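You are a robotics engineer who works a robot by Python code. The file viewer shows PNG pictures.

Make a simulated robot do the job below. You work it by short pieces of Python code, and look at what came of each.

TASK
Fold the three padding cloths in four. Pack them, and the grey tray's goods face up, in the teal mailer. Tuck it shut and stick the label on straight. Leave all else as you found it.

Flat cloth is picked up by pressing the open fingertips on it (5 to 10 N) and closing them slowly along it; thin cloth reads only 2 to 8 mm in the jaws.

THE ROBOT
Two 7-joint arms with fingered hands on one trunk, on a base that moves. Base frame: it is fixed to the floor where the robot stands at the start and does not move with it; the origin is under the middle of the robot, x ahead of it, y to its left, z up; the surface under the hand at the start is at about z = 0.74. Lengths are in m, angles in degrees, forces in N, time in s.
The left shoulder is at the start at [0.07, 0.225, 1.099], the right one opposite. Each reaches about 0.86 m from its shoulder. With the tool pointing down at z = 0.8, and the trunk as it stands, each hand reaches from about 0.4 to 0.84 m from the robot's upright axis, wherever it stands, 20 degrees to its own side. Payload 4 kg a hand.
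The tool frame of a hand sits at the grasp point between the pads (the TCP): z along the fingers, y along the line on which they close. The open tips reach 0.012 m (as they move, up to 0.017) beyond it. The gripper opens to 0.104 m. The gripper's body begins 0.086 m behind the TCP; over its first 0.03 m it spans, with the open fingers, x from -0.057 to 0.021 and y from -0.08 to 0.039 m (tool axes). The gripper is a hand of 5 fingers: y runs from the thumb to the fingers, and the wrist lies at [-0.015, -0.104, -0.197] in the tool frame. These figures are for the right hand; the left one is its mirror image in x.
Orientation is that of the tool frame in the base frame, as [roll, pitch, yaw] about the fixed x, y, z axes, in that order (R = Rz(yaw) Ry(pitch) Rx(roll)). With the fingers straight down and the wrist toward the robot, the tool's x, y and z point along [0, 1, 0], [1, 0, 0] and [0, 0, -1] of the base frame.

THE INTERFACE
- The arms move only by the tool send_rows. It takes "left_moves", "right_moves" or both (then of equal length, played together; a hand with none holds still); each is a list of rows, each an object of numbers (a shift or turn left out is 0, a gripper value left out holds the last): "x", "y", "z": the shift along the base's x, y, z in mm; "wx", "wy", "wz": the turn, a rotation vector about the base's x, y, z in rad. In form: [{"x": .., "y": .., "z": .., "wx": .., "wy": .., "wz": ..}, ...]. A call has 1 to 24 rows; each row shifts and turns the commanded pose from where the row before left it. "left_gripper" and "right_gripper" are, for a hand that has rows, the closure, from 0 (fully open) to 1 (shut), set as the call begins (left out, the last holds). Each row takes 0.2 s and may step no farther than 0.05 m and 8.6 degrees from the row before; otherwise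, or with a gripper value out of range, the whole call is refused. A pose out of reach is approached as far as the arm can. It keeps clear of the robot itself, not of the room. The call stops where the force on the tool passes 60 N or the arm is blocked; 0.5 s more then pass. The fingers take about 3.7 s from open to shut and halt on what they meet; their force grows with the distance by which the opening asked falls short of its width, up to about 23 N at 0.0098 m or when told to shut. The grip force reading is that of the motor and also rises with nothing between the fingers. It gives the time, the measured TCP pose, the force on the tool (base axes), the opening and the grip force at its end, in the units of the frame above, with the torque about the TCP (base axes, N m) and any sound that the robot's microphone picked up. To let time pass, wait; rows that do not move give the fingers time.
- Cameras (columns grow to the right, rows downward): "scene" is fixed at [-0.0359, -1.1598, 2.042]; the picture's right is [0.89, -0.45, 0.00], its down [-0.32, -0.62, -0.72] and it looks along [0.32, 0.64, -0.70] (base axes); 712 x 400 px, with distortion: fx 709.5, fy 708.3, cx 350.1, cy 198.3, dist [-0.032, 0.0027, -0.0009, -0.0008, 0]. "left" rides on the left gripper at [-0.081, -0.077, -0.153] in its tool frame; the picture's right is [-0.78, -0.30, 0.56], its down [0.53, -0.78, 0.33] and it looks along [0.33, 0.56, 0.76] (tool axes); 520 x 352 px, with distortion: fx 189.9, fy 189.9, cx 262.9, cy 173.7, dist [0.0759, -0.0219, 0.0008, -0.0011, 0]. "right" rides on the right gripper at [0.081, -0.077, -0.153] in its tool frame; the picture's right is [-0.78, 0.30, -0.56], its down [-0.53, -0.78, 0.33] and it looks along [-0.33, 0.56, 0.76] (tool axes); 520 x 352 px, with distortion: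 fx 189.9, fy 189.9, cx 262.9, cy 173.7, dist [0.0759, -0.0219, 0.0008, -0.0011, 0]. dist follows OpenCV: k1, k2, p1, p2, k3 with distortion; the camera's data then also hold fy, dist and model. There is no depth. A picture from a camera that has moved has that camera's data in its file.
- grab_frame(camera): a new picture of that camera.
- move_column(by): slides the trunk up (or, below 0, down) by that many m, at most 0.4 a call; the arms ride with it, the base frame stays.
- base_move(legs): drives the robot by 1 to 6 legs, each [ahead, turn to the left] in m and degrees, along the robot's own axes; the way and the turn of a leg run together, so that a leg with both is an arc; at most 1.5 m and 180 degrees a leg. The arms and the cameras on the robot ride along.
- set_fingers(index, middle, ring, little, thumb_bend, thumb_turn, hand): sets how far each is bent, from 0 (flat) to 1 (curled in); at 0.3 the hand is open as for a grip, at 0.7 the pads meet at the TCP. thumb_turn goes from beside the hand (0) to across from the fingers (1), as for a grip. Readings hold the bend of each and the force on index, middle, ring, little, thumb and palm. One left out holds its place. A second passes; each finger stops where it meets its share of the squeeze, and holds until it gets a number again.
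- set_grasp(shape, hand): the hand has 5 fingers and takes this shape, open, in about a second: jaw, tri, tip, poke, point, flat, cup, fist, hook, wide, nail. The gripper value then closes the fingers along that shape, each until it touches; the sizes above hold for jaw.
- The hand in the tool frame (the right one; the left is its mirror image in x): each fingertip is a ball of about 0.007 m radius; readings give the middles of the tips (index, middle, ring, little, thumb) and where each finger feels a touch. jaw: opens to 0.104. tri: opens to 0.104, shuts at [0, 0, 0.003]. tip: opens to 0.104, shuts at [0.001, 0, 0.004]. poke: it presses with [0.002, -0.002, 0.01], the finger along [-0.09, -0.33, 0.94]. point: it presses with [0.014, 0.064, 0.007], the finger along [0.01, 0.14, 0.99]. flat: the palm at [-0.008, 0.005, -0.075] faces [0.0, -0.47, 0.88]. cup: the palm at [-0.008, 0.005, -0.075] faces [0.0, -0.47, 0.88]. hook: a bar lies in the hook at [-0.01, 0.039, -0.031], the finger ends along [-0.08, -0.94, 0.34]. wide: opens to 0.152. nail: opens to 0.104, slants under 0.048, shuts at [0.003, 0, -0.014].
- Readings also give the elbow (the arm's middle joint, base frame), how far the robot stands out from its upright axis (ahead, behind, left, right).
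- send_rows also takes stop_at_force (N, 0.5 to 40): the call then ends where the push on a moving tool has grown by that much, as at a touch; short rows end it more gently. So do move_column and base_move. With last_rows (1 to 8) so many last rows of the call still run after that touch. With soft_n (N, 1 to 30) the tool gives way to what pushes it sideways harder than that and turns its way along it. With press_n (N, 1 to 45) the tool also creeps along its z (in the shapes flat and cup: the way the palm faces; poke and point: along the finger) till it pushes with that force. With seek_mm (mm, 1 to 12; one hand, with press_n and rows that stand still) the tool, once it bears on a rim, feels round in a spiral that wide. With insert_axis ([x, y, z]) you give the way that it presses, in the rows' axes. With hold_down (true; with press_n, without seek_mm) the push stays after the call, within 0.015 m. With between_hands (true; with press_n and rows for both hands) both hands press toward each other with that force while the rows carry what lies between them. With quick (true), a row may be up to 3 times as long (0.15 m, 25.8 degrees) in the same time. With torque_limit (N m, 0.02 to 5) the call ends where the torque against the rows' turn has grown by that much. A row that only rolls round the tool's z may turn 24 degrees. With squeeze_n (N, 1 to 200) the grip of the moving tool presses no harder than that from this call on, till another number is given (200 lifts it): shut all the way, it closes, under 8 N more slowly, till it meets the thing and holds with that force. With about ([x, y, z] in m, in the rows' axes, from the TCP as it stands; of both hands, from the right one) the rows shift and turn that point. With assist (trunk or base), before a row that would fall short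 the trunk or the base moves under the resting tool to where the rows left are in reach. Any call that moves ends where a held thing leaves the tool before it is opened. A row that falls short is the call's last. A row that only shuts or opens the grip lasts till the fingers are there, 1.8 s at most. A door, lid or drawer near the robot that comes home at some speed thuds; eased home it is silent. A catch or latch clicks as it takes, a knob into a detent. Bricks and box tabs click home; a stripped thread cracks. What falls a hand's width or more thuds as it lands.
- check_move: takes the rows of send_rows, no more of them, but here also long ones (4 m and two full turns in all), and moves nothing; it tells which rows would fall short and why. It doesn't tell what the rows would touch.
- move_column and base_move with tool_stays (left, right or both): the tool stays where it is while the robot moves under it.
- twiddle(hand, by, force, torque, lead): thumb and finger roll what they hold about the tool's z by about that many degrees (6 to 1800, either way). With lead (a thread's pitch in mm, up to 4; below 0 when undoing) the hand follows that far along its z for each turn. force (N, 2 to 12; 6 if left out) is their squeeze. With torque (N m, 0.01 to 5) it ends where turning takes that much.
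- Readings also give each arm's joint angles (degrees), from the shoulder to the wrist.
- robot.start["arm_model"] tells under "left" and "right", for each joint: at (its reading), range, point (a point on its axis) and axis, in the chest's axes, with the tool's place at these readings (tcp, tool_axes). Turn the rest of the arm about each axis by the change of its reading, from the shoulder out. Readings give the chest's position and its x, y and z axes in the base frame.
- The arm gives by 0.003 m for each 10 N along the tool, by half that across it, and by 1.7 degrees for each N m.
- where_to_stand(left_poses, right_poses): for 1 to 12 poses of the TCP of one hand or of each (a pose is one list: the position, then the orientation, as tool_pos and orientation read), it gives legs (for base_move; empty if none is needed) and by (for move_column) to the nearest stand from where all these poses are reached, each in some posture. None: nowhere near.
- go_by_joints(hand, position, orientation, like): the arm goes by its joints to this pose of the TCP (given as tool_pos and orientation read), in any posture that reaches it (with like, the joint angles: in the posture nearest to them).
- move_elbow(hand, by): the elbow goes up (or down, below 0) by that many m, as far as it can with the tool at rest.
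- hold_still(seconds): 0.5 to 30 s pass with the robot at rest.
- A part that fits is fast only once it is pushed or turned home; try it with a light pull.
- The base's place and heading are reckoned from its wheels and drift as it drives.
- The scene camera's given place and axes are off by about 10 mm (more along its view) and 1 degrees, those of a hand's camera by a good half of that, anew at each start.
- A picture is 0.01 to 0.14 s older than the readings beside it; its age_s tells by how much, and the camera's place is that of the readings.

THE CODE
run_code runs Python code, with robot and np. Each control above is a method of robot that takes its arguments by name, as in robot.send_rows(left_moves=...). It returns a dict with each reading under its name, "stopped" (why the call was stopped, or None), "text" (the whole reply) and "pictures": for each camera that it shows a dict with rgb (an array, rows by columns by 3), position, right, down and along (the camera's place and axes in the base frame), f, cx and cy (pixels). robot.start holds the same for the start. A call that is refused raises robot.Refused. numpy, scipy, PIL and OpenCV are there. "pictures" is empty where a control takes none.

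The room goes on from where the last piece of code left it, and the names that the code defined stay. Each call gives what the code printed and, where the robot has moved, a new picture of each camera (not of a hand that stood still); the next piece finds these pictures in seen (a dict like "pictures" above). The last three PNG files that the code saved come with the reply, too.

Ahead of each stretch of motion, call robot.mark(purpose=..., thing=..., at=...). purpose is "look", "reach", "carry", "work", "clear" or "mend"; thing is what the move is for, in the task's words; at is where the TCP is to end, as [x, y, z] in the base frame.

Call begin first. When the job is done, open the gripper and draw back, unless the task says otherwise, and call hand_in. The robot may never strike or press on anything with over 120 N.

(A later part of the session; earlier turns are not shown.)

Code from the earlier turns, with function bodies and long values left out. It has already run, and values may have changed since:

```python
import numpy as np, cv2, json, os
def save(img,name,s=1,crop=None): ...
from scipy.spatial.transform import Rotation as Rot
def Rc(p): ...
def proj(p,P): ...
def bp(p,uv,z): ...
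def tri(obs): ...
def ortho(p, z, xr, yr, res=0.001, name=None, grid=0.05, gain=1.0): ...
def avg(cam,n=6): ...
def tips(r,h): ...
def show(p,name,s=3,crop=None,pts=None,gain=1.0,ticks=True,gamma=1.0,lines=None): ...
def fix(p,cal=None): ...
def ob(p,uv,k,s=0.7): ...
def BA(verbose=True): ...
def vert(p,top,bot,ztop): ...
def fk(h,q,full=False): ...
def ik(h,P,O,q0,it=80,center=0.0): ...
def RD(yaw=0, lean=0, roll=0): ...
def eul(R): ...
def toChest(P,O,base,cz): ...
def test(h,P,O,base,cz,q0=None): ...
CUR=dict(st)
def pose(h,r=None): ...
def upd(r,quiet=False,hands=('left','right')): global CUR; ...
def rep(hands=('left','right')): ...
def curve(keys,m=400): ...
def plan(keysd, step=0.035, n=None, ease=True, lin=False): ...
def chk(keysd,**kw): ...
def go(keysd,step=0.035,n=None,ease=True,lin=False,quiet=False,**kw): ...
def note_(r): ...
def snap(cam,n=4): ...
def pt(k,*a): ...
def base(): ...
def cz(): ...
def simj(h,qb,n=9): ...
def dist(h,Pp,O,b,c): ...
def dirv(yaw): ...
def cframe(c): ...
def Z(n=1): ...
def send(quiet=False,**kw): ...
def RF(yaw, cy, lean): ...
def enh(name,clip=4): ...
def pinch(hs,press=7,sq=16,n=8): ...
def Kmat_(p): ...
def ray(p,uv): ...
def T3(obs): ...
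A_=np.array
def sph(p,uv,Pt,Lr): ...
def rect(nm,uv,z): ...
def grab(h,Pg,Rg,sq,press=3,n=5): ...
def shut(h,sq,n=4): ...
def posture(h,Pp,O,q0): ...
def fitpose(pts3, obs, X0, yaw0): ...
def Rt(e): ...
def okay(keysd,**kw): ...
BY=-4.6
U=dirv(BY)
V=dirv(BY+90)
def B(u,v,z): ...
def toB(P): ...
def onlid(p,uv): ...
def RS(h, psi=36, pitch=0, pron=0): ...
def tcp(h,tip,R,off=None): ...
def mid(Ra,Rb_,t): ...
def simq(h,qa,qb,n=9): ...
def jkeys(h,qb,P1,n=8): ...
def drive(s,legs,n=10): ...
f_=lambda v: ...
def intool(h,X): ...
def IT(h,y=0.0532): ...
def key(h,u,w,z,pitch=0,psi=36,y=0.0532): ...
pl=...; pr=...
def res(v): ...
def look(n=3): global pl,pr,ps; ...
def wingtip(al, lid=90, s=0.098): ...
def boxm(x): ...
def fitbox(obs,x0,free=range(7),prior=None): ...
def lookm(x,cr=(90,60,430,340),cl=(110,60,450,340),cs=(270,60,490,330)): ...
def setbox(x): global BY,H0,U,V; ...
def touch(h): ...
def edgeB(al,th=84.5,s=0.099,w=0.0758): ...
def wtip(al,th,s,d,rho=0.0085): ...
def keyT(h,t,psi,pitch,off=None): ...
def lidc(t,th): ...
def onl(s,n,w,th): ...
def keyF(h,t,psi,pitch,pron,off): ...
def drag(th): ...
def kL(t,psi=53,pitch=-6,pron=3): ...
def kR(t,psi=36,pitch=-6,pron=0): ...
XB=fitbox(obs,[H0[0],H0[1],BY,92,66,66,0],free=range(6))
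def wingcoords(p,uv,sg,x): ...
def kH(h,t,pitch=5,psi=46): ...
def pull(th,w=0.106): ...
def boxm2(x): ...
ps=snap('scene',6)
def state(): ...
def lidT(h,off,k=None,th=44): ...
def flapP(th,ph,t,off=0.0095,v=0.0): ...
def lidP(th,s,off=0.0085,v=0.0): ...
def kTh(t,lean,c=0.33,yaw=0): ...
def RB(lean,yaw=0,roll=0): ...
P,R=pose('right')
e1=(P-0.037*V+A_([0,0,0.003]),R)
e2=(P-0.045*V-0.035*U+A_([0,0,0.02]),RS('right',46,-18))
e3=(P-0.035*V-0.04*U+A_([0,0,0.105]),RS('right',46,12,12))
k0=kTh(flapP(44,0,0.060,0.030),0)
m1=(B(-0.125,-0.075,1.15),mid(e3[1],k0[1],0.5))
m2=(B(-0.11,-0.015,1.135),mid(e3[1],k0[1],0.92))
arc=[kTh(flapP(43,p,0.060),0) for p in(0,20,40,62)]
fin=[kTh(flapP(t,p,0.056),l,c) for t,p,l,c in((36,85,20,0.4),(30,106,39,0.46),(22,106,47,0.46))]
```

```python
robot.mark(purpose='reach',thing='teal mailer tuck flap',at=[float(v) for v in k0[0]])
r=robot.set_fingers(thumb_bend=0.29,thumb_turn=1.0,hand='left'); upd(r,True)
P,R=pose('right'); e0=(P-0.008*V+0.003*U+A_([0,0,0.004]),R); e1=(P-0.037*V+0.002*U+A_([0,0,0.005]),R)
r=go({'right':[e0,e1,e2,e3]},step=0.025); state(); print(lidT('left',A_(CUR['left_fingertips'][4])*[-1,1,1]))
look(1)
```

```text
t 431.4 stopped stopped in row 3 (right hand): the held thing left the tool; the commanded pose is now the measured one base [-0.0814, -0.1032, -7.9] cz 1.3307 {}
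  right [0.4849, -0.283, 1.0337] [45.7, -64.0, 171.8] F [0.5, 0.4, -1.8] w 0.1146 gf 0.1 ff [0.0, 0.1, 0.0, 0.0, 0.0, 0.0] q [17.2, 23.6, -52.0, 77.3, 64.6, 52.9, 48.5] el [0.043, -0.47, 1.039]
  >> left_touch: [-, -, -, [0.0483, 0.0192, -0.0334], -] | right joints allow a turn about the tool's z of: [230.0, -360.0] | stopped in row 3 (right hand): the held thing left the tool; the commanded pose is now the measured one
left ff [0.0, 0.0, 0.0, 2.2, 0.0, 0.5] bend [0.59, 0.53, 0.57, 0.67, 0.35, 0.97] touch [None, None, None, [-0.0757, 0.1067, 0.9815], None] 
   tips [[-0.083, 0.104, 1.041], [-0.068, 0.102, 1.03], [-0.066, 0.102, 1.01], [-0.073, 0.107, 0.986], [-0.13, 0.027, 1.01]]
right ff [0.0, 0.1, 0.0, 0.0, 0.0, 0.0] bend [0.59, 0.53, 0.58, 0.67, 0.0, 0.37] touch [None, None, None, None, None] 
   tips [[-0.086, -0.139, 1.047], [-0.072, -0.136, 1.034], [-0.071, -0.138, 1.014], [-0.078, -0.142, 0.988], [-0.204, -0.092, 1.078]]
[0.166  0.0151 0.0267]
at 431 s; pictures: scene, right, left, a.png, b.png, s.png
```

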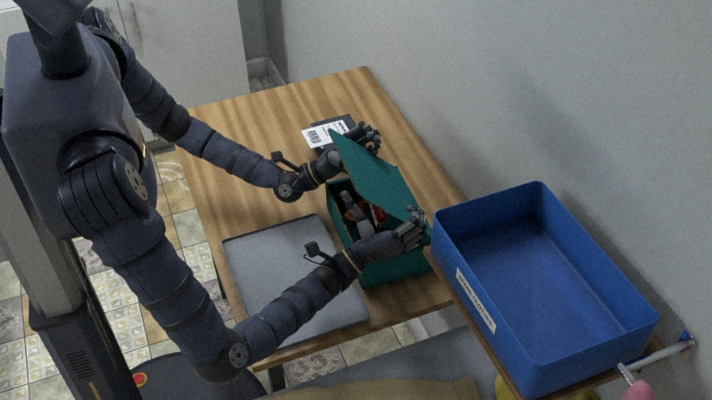

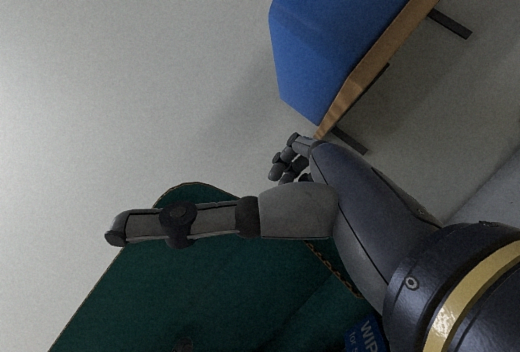

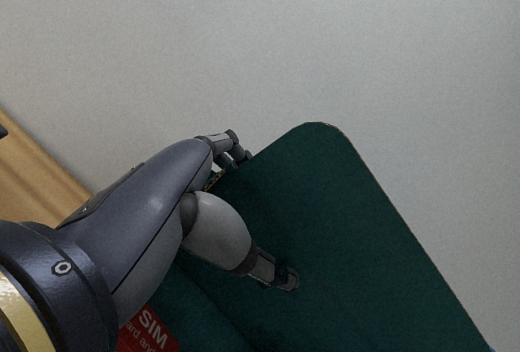

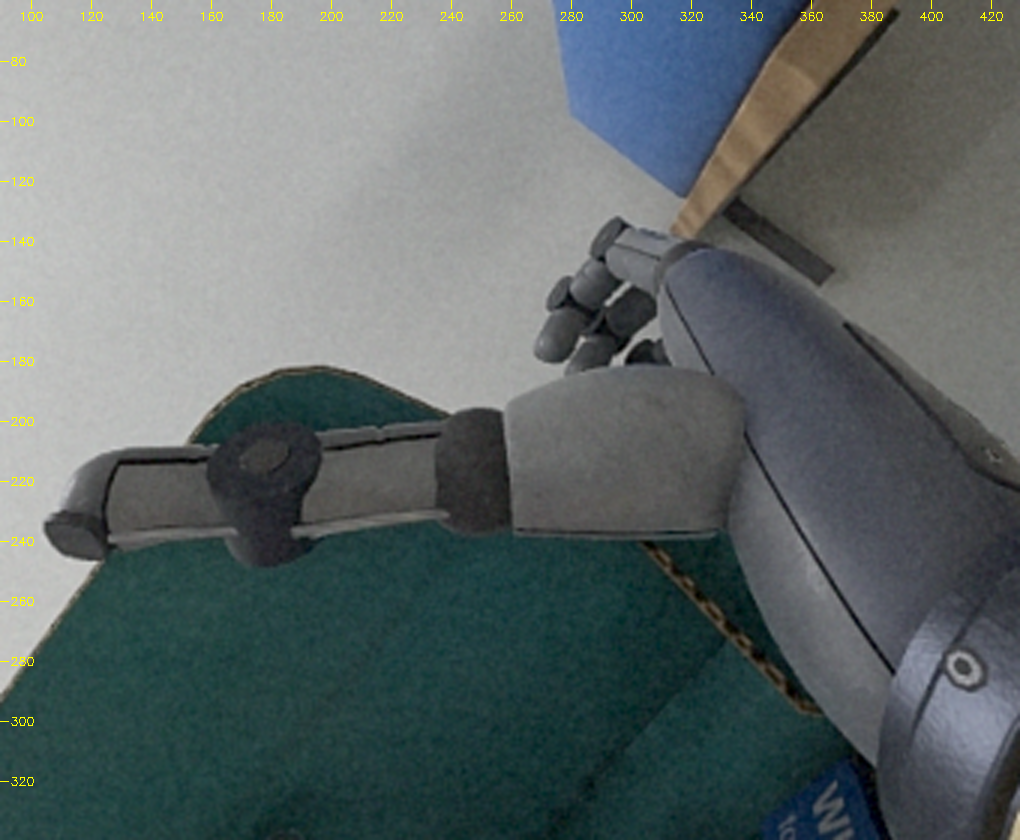

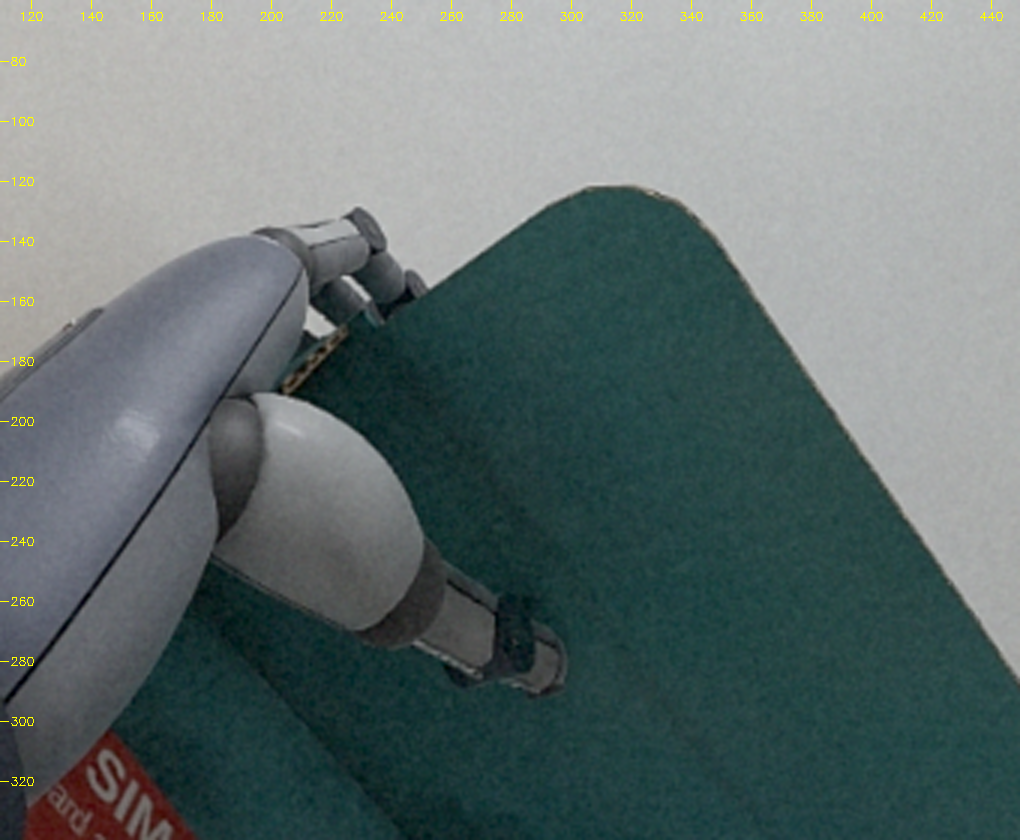

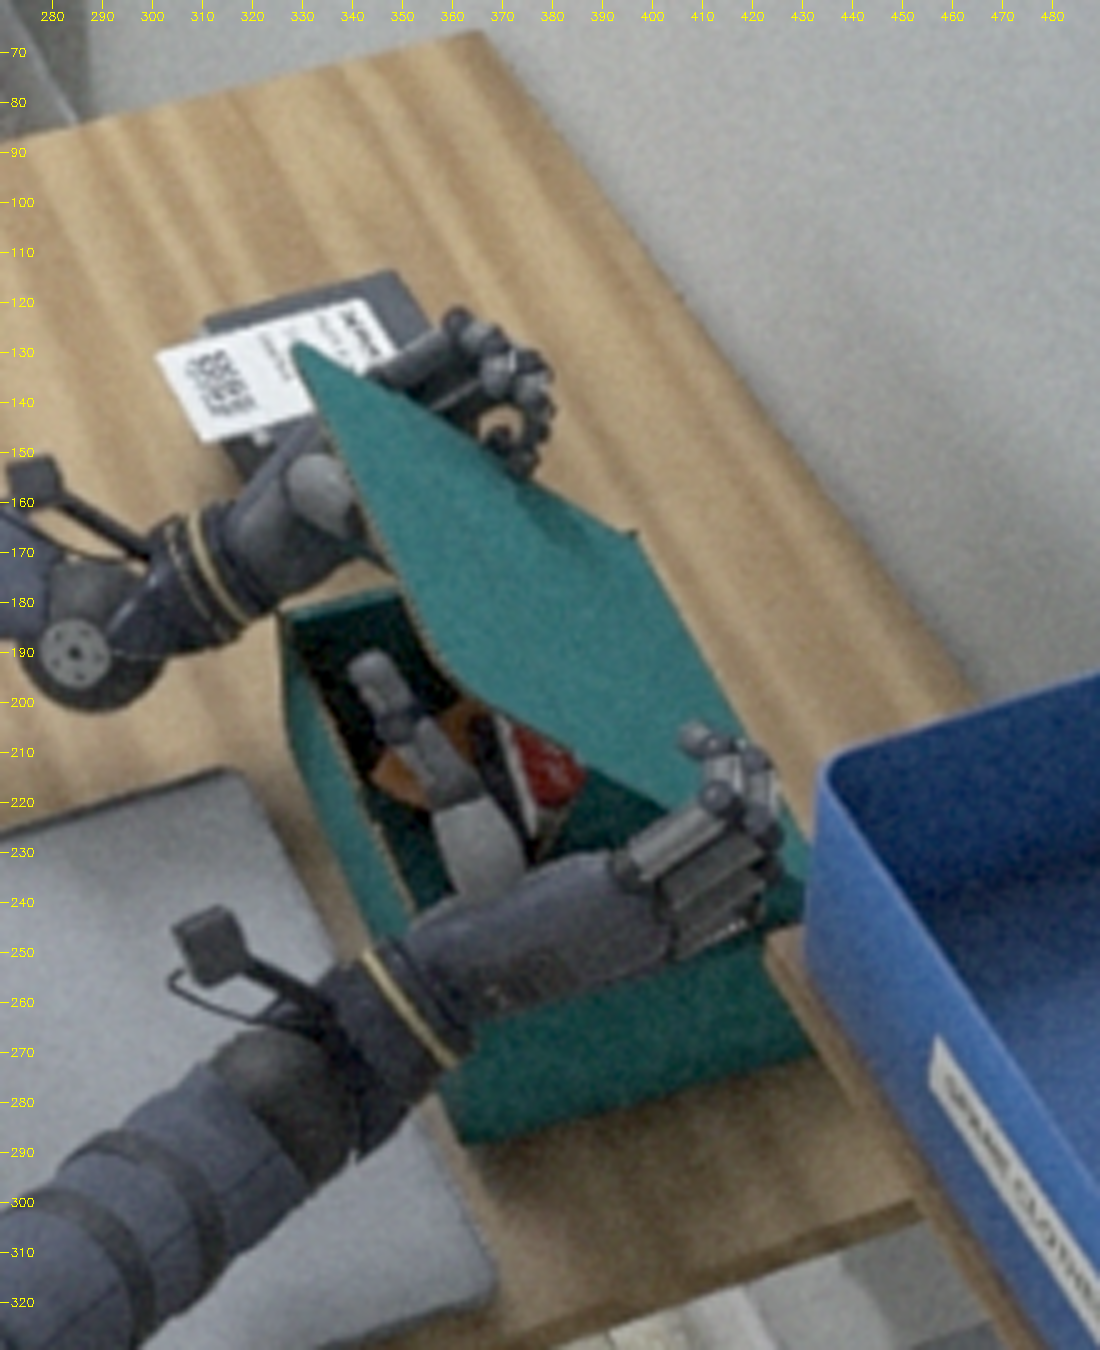

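```python
r=go({'right':[e2,e3]},step=0.03,quiet=True)
if not r['stopped']:
    r=robot.set_grasp(shape='jaw',hand='right'); upd(r,True)
    if okay({'right':[m1,m2,k0]},step=0.035):
        r=go({'right':[m1,m2,k0]},step=0.035,right_gripper=0.33)
state(); print(CUR['right_fingertips'],lidT('left',A_(CUR['left_fingertips'][4])*[-1,1,1]))
look(3)
x=XB.copy(); x[3:6]=44.5,95,89; D,L=boxm2(x); show(fix(ps),'s.png',s=5,crop=(270,60,490,330),gamma=0.6,lines=L); show(fix(pr),'a.png',s=2,gamma=0.6,lines=L); show(fix(pl),'b.png',s=2,gamma=0.6,lines=L)
```

```text
14 rows: right hand would fall short: row 2, 3, 4, 5, 6, 7, 8, 9, 10, 11, 12 (row 2: joint 5 at its end (1 is at the shoulder); short by 0.005 m and 4.0 degrees; another posture of the arm reaches the last pose; with assist the robot looks for a place from which the rows are in reach)
right fingertips at the last pose, as now bent (base frame): [[0.546, -0.18, 1.09], [0.543, -0.197, 1.09], [0.541, -0.213, 1.093], [0.537, -0.229, 1.111], [0.43, -0.168, 1.091]]
left ff [0.1, 0.0, 0.0, 1.8, 0.0, 0.5] bend [0.59, 0.53, 0.57, 0.67, 0.34, 0.97] touch [None, None, None, [-0.0754, 0.1066, 0.9813], None] 
   tips [[-0.083, 0.105, 1.041], [-0.067, 0.102, 1.03], [-0.066, 0.102, 1.01], [-0.072, 0.107, 0.987], [-0.128, 0.026, 1.009]]
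right ff [0.1, 0.0, 0.0, 0.0, 0.0, 0.1] bend [0.31, 0.33, 0.32, 0.34, 0.33, 0.96] touch [None, None, None, None, None] 
   tips [[-0.085, -0.14, 1.137], [-0.09, -0.142, 1.121], [-0.094, -0.148, 1.108], [-0.111, -0.162, 1.096], [-0.173, -0.061, 1.133]]
[[0.0057, 0.0574, 0.0026], [-0.0115, 0.0559, 0.0022], [-0.0261, 0.0574, -0.0004], [-0.0439, 0.0546, -0.0178], [0.0007, -0.0602, 0.0022]] [0.1645 0.0141 0.0265]
at 435 s; pictures: scene, right, s.png, a.png, b.png
```

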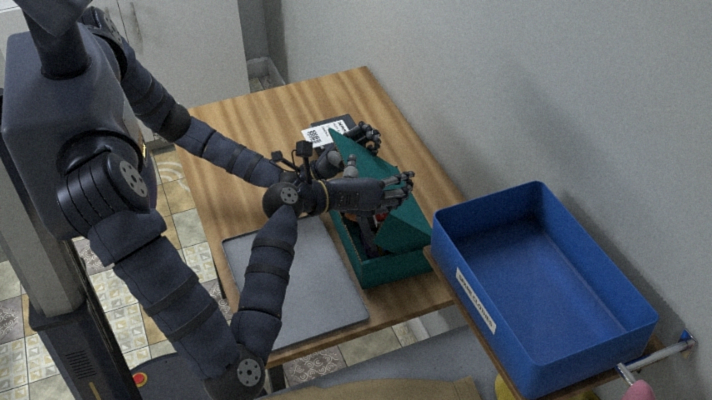

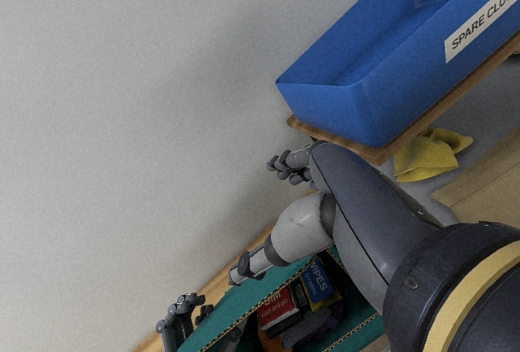

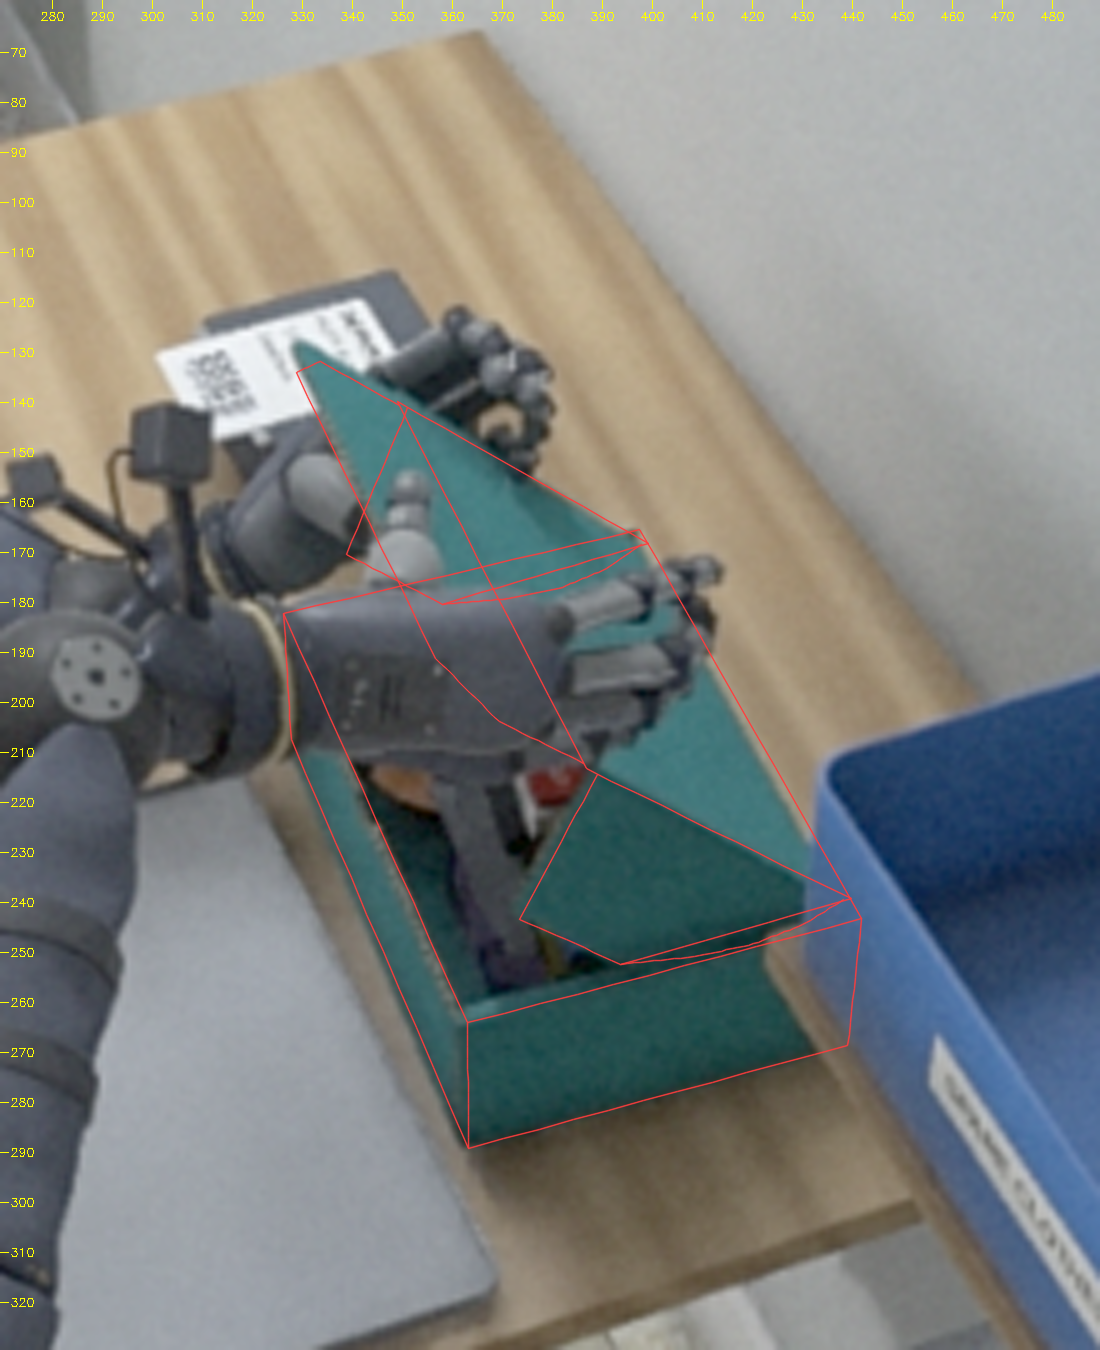

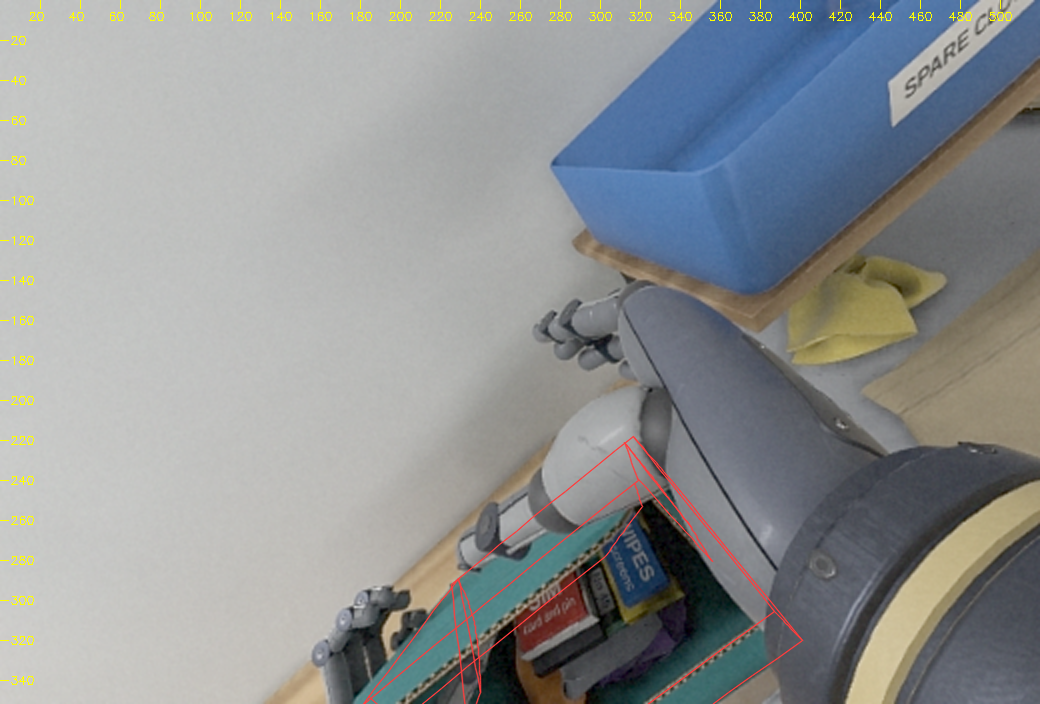

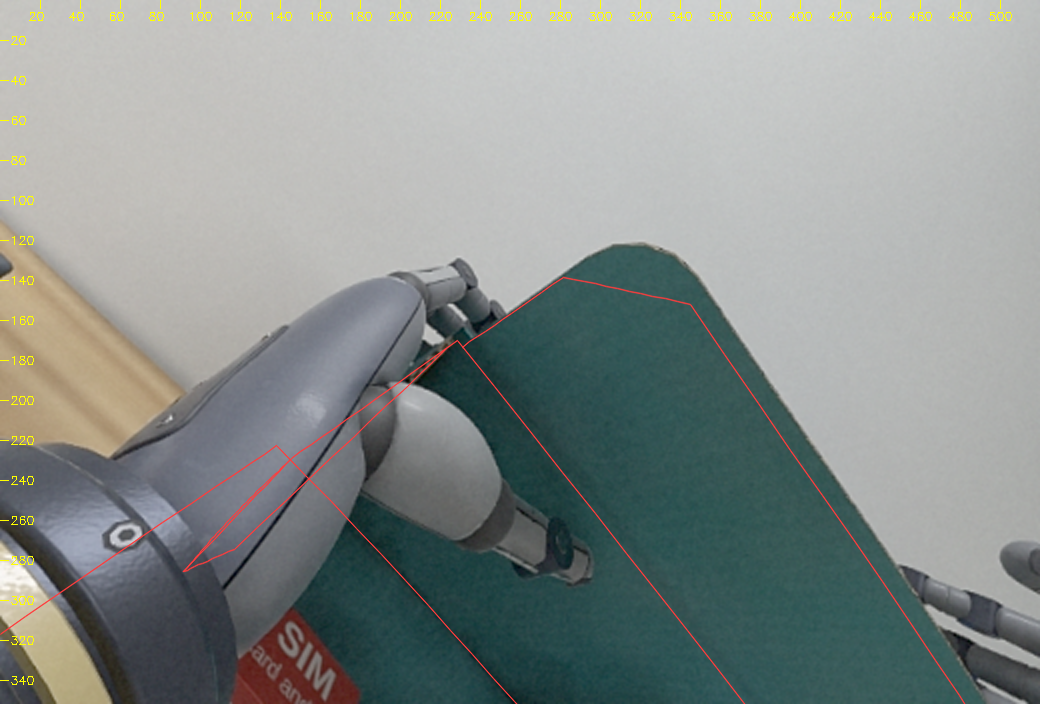

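```python
qa=CUR['right_joint angles']
kA=(B(-0.105,0.0,1.135),RB(0))
for q0 in([30,50,-60,110,40,-90,60],[40,30,-50,110,10,-100,100],[20,70,-80,110,70,-80,30]):
    print(test('right',*kA,base(),cz(),q0))
qb=test('right',*kA,base(),cz(),[30,50,-60,110,40,-90,60])[0]
simq('right',qa,qb)
q=qb
for k in [k0]+arc+fin:
    res=test('right',*k,base(),cz(),q); q=res[0]; print(res)
```

```text
(array([ 86.,  18., -84.,  97.,  50., -87.,  78.]), np.float64(0.0), array([ 0.39, -0.31, -0.02]), 28)
(array([ 86.,  18., -84.,  97.,  50., -87.,  78.]), np.float64(0.0), array([ 0.39, -0.31, -0.02]), 28)
(array([ 86.,  18., -85.,  97.,  50., -87.,  78.]), np.float64(0.0), array([ 0.39, -0.31, -0.02]), 28)
[ 0.447 -0.271  1.133] minz 1.088 maxx 0.494 el [ 0.05 -0.55  1.1 ]
[ 0.458 -0.205  1.225] minz 1.171 maxx 0.51 el [ 0.08 -0.54  1.11]
[ 0.428 -0.132  1.283] minz 1.23 maxx 0.496 el [ 0.12 -0.53  1.12]
[ 0.382 -0.066  1.293] minz 1.255 maxx 0.459 el [ 0.15 -0.52  1.14]
[ 0.346 -0.023  1.257] minz 1.229 maxx 0.43 el [ 0.18 -0.51  1.17]
[ 0.339 -0.013  1.196] minz 1.175 maxx 0.43 el [ 0.21 -0.5   1.2 ]
[ 0.369 -0.04   1.139] minz 1.115 maxx 0.455 el [ 0.23 -0.49  1.23]
[ 0.426 -0.098  1.115] minz 1.1 maxx 0.497 el [ 0.25 -0.48  1.27]
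[ 0.49  -0.175  1.142] minz 1.131 maxx 0.551 el [ 0.26 -0.46  1.31]
(array([ 78.,  18., -83.,  96.,  43., -86.,  77.]), np.float64(0.0), array([ 0.38, -0.31, -0.06]), 29)
(array([ 75.,  19., -83., 100.,  40., -88.,  79.]), np.float64(0.0), array([ 0.38, -0.31, -0.08]), 27)
(array([ 72.,  19., -83., 102.,  37., -89.,  80.]), np.float64(0.0), array([ 0.37, -0.31, -0.09]), 26)
(array([ 68.,  19., -81., 103.,  33., -90.,  80.]), np.float64(0.0), array([ 0.37, -0.31, -0.12]), 25)
(array([ 62.,  18., -78., 101.,  28., -89.,  77.]), np.float64(0.0), array([ 0.35, -0.31, -0.15]), 26)
(array([ 23.,   8., -52., 107., -22., -80.,  54.]), np.float64(0.0), array([ 0.21, -0.26, -0.3 ]), 31)
(array([ 11.,   8., -52., 102., -52., -60.,  67.]), np.float64(0.0), array([ 0.14, -0.26, -0.32]), 31)
(array([  8.,   9., -55.,  96., -69., -56.,  83.]), np.float64(0.0), array([ 0.13, -0.26, -0.32]), 32)
at 435 s; pictures: none, as the robot has not moved
```

```python
def simq2(h,qa,qb,n=21):
    b=base(); Rb=Rot.from_euler('z',b[2],degrees=True).as_matrix(); o=A_([b[0],b[1],cz()]); Ps=[];mz=[]
    for t in np.linspace(0,1,n):
        P_,O_,pts,_=fk(h,A_(qa)+(A_(qb)-A_(qa))*t,True); Pw=Rb@P_+o; Ow=Rb@O_; s=1 if h=='right' else -1
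        ext=A_([[0.006*s,0.06,0.01],[-0.05*s,0.06,-0.01],[0,-0.06,0.01],[-0.058*s,0.04,-0.08],[0.081*s,-0.077,-0.153]])@Ow.T+Pw
        Ps.append(Pw); mz.append(ext[:,2].min())
    Ps=A_(Ps); d=Ps[-1]-Ps[0]; tt=np.clip((Ps-Ps[0])@d/(d@d),0,1); dev=np.linalg.norm(Ps-Ps[0]-tt[:,None]*d,axis=1).max()
    return round(dev,3),round(min(mz[3:]),3),round(np.linalg.norm(np.diff(Ps,axis=0),axis=1).sum(),3)
for yaw,z in((0,1.17),(20,1.165),(35,1.16)):
    kA=(B(-0.11,0.0,z),RB(0,yaw)); p_,o_=toChest(*kA,base(),cz())
    for q0 in([86,18,-84,97,50,-87,78],[70,45,-80,100,50,-95,60],[60,20,-55,100,20,-100,80],[95,45,-110,100,70,-70,70]):
        q,e,el=ik('right',p_,o_,q0); print(yaw,z,q.round(0),round(e,4),el.round(2),simq2('right',qa,q))
```

```text
0 1.17 [ 89.  18. -82.  98.  53. -90.  77.] 0.0 [ 0.39 -0.31 -0.  ] (np.float64(0.232), np.float64(1.123), np.float64(0.684))
0 1.17 [ 81.  17. -73.  98.  47. -96.  72.] 0.0 [ 0.39 -0.3  -0.04] (np.float64(0.224), np.float64(1.128), np.float64(0.671))
0 1.17 [  69.   11.  -58.   98.   34. -105.   62.] 0.0 [ 0.38 -0.27 -0.11] (np.float64(0.215), np.float64(1.137), np.float64(0.652))
0 1.17 [ 104.   18. -101.   98.   65.  -77.   85.] 0.0 [ 0.38 -0.31  0.07] (np.float64(0.251), np.float64(1.115), np.float64(0.723))
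20 1.165 [ 88.  23. -82.  99.  58. -77.  57.] 0.0 [ 0.38 -0.34 -0.01] (np.float64(0.212), np.float64(1.14), np.float64(0.623))
20 1.165 [ 80.  22. -71.  99.  53. -84.  53.] 0.0001 [ 0.38 -0.33 -0.05] (np.float64(0.206), np.float64(1.14), np.float64(0.612))
20 1.165 [ 69.  17. -58.  99.  43. -92.  45.] 0.0 [ 0.37 -0.3  -0.11] (np.float64(0.203), np.float64(1.141), np.float64(0.602))
20 1.165 [ 103.   23. -100.   99.   68.  -64.   64.] 0.0001 [ 0.37 -0.34  0.06] (np.float64(0.228), np.float64(1.136), np.float64(0.654))
35 1.16 [ 87.  26. -81.  98.  65. -68.  39.] 0.0 [ 0.37 -0.35 -0.01] (np.float64(0.194), np.float64(1.139), np.float64(0.569))
35 1.16 [ 79.  24. -71.  98.  60. -75.  36.] 0.0 [ 0.37 -0.34 -0.05] (np.float64(0.19), np.float64(1.139), np.float64(0.561))
35 1.16 [ 69.  20. -58.  98.  53. -84.  30.] 0.0001 [ 0.37 -0.32 -0.1 ] (np.float64(0.189), np.float64(1.14), np.float64(0.557))
35 1.16 [ 101.   26. -100.   98.   74.  -55.   45.] 0.0 [ 0.37 -0.35  0.06] (np.float64(0.205), np.float64(1.137), np.float64(0.592))
at 435 s; pictures: none, as the robot has not moved
```

```python
done=False
for yaw,lk in((20,[69,17,-58,99,43,-92,45]),(35,[69,20,-58,98,53,-84,30]),(50,[69,22,-58,98,62,-75,16])):
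    kA=(B(-0.11,0.0,1.16),RB(0,yaw))
    try:
        r=robot.go_by_joints(hand='right',position=[float(v) for v in kA[0]],orientation=[float(v) for v in Rot.from_matrix(kA[1]).as_euler('xyz',degrees=True)],like=lk); upd(r); done=True; print(yaw); break
    except robot.Refused as e: print('refused',yaw,e)
state()
if done: okay({'right':[k0]+arc},step=0.03)
```

```text
refused 20 it found no way there; nothing moved
t 438.5 stopped None base [-0.0814, -0.1032, -7.9] cz 1.3306 {}
  left [0.5136, -0.111, 1.0286] [46.1, 61.5, -8.3] F [-0.8, 1.0, 4.6] w 0.0813 gf 0.8 ff [0.0, 0.0, 0.1, 1.8, 0.0, 0.6] q [18.2, 20.1, -51.9, 72.1, 59.8, 55.4, 51.3] el [0.147, 0.189, 1.0351]
  right [0.4842, -0.1773, 1.16] [179.9, 0.0, 117.0] F [1.1, 1.2, 0.2] w 0.103 gf 0.0 ff [0.0, 0.0, 0.1, 0.0, 0.1, 0.1] q [68.9, 19.1, -57.7, 97.7, 52.1, -84.1, 29.6] el [0.241, -0.4731, 1.226]
35
left ff [0.0, 0.0, 0.1, 1.8, 0.0, 0.6] bend [0.59, 0.53, 0.57, 0.67, 0.34, 0.97] touch [None, None, None, [-0.0747, 0.1062, 0.9811], None] 
   tips [[-0.082, 0.105, 1.041], [-0.067, 0.102, 1.03], [-0.066, 0.102, 1.01], [-0.072, 0.107, 0.987], [-0.128, 0.026, 1.009]]
right ff [0.0, 0.0, 0.1, 0.0, 0.1, 0.1] bend [0.31, 0.3, 0.3, 0.31, 0.33, 0.97] touch [None, None, None, None, None] 
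   tips [[-0.066, 0.038, 1.158], [-0.055, 0.025, 1.156], [-0.045, 0.012, 1.16], [-0.039, -0.002, 1.179], [-0.158, -0.034, 1.158]]
11 rows: every row is in reach
at 438 s; pictures: scene, right
```

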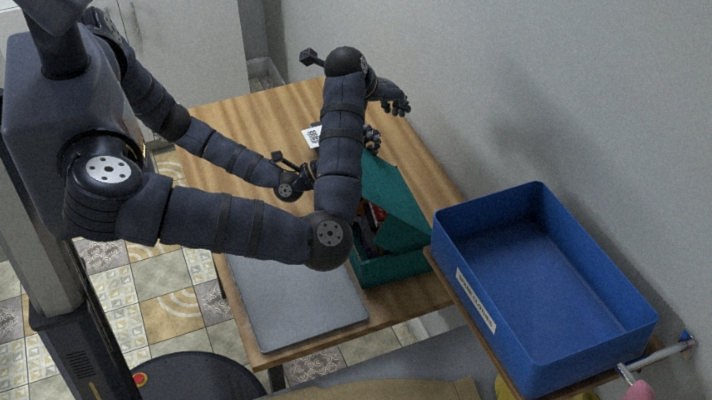

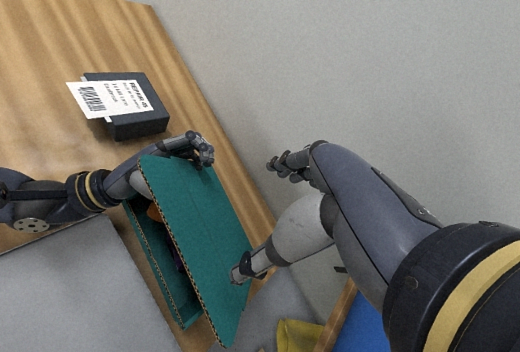

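```python
look(3)
x=XB.copy(); x[3:6]=45,95,89; D,L=boxm2(x); show(fix(pr),'a.png',s=5,crop=(100,120,290,352),gamma=0.6,lines=L); show(fix(pr),'b.png',s=5,crop=(100,120,290,352),gamma=0.6); show(fix(ps),'s.png',s=5,crop=(270,100,490,330),gamma=0.6,lines=L)
```

```text
at 438 s; pictures: a.png, b.png, s.png
```

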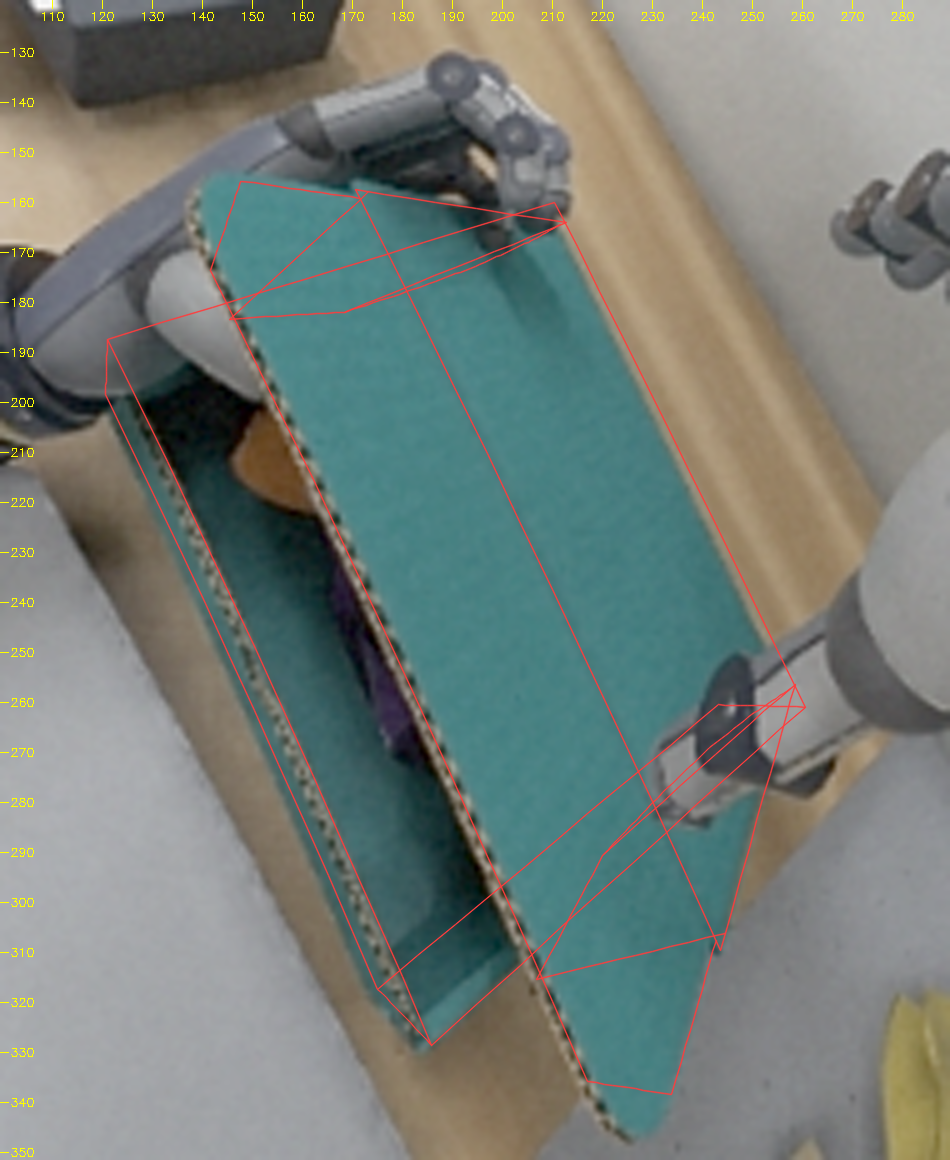

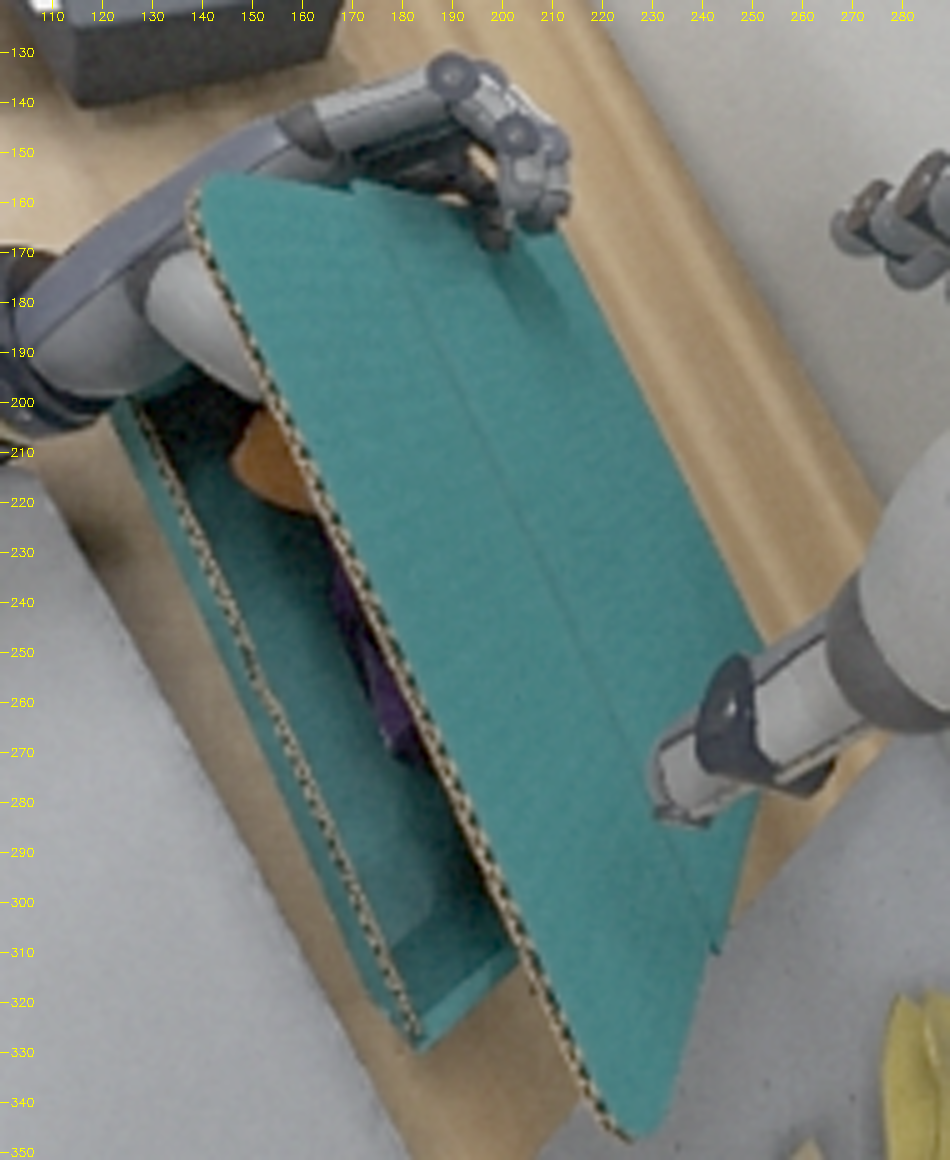

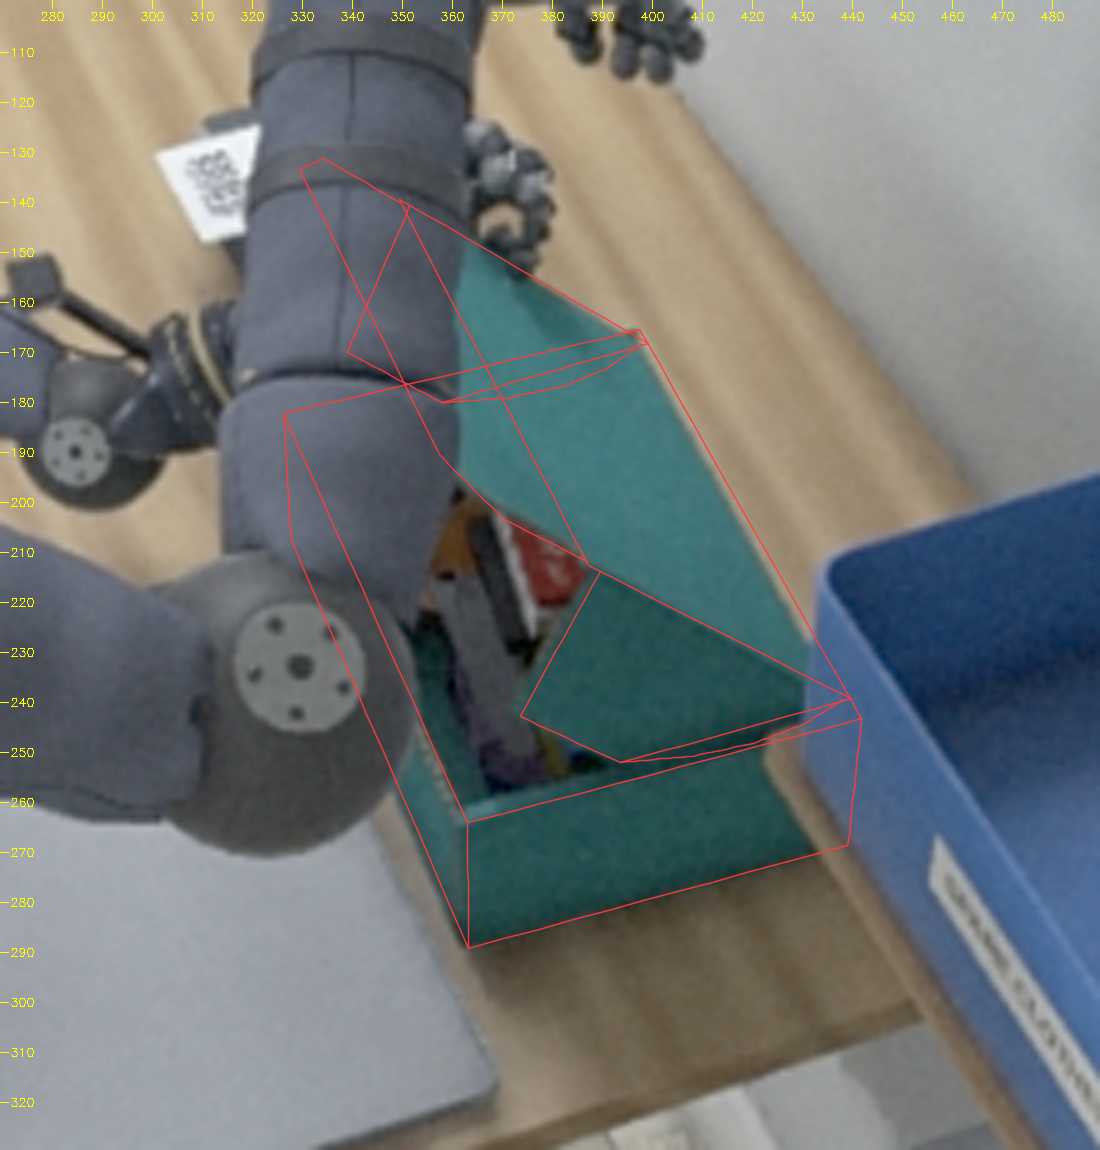

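```python
obs=[(pr,'FR',(183.5,330)),(pr,'Lc',(170,155.5)),(pr,'Rc',(243.5,310.5)),(ps,'Rt',(373.5,243)),(ps,'Rk',(393,252)),(ps,'FRb',(362.5,289)),(ps,'Rc',(386,212.5))]
XB=fitbox(obs,[*XB[:3],45,95,89,0],free=[0,1,2,3,5]); setbox(XB)
print(lidT('left',A_(CUR['left_fingertips'][4])*[-1,1,1],th=XB[3]),lidT('left',[-0.0466,0.0213,-0.0297],th=XB[3]))
VT=0.010
k0=kTh(flapP(XB[3],0,0.061,0.022,VT),0)
robot.mark(purpose='reach',thing='teal mailer tuck flap',at=[float(v) for v in k0[0]])
r=go({'right':[k0]},step=0.03,right_gripper=0.33); print(CUR['right_fingertips'])
keys={'right':[kTh(flapP(t,p,0.061,v=VT),0) for t,p in((44.5,0),(43,12),(42.5,24),(42.5,36))]}
robot.mark(purpose='work',thing='teal mailer tuck flap',at=[float(v) for v in keys['right'][-1][0]])
r=go(keys,step=0.009); state(); print(CUR['right_fingertips'][4],CUR['left_fingertips'][4])
look(1)
x=XB.copy(); x[3]=42.5; x[6]=36; D,L=boxm2(x); show(fix(pr),'a.png',s=3,crop=(60,100,360,352),gamma=0.6,lines=L); show(fix(pl),'b.png',s=2,gamma=0.6,lines=L); show(fix(ps),'s.png',s=5,crop=(270,100,490,330),gamma=0.6,lines=L)
```

```text
fit [ 0.59   -0.1918] [-8.3 45.8 95.  86.9  0. ] res [ 0.4 -0.4  0.2  1.  -0.2 -0.5 -0.7  0.  -0.3  0.5 -0.7  0.2  0.5 -0.6]
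[0.162  0.0174 0.0257] [ 0.106  -0.0058  0.1051]
t 440.6 stopped None base [-0.0814, -0.1032, -7.9] cz 1.3306 {}
  right [0.4869, -0.1669, 1.0928] [-179.7, 0.2, 81.6] F [1.0, 0.6, -0.3] w 0.0682 gf 0.0 ff [0.1, 0.1, 0.0, 0.0, 0.1, 0.0] q [63.1, 10.9, -64.3, 95.6, 28.5, -97.4, 64.9] el [0.244, -0.426, 1.19]
  >> left_touch: [-, -, -, [0.0483, 0.0194, -0.0331], -] | right joints allow a turn about the tool's z of: [110.0, -150.0]
[[0.0061, 0.0425, 0.0042], [-0.011, 0.0423, 0.0039], [-0.0269, 0.0437, 0.0003], [-0.0418, 0.044, -0.0131], [0.0002, -0.0429, 0.0025]]
t 442.1 stopped stopped in row 6 (left hand): the held thing left the tool; the commanded pose is now the measured one base [-0.0814, -0.1032, -7.9] cz 1.3306 {}
  right [0.4599, -0.1619, 1.0663] [179.9, -0.3, 81.7] F [2.6, 0.6, 1.1] w 0.0723 gf 0.0 ff [0.0, 0.0, 0.1, 0.1, 3.1, 0.0] q [58.9, 12.4, -66.4, 101.0, 25.2, -97.8, 68.4] el [0.231, -0.432, 1.169]
  >> left_touch: [-, -, -, -, [-0.0019, -0.0592, 0.0037]] | right_touch: [-, -, -, -, [0.0042, -0.046, 0.0122]] | right joints allow a turn about the tool's z of: [120.0, -190.0] | stopped in row 6 (left hand): the held thing left the tool; the commanded pose is now the measured one
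left ff [0.0, 0.0, 0.0, 0.0, 2.1, 0.6] bend [0.59, 0.53, 0.57, 0.67, 0.35, 0.98] touch [None, None, None, None, [-0.1245, 0.0259, 1.0098]] 
   tips [[-0.081, 0.104, 1.04], [-0.066, 0.102, 1.028], [-0.064, 0.102, 1.009], [-0.071, 0.106, 0.983], [-0.128, 0.026, 1.004]]
right ff [0.0, 0.0, 0.1, 0.1, 3.1, 0.0] bend [0.43, 0.43, 0.43, 0.43, 0.41, 0.99] touch [None, None, None, None, [-0.1791, 0.0151, 1.054]] 
   tips [[-0.091, 0.017, 1.062], [-0.091, -0.0, 1.062], [-0.089, -0.016, 1.066], [-0.089, -0.031, 1.079], [-0.174, 0.01, 1.062]]
[-0.0004, -0.041, 0.0043] [0.0016, -0.063, -0.0001]
at 442 s; pictures: scene, right, a.png, b.png, s.png
```

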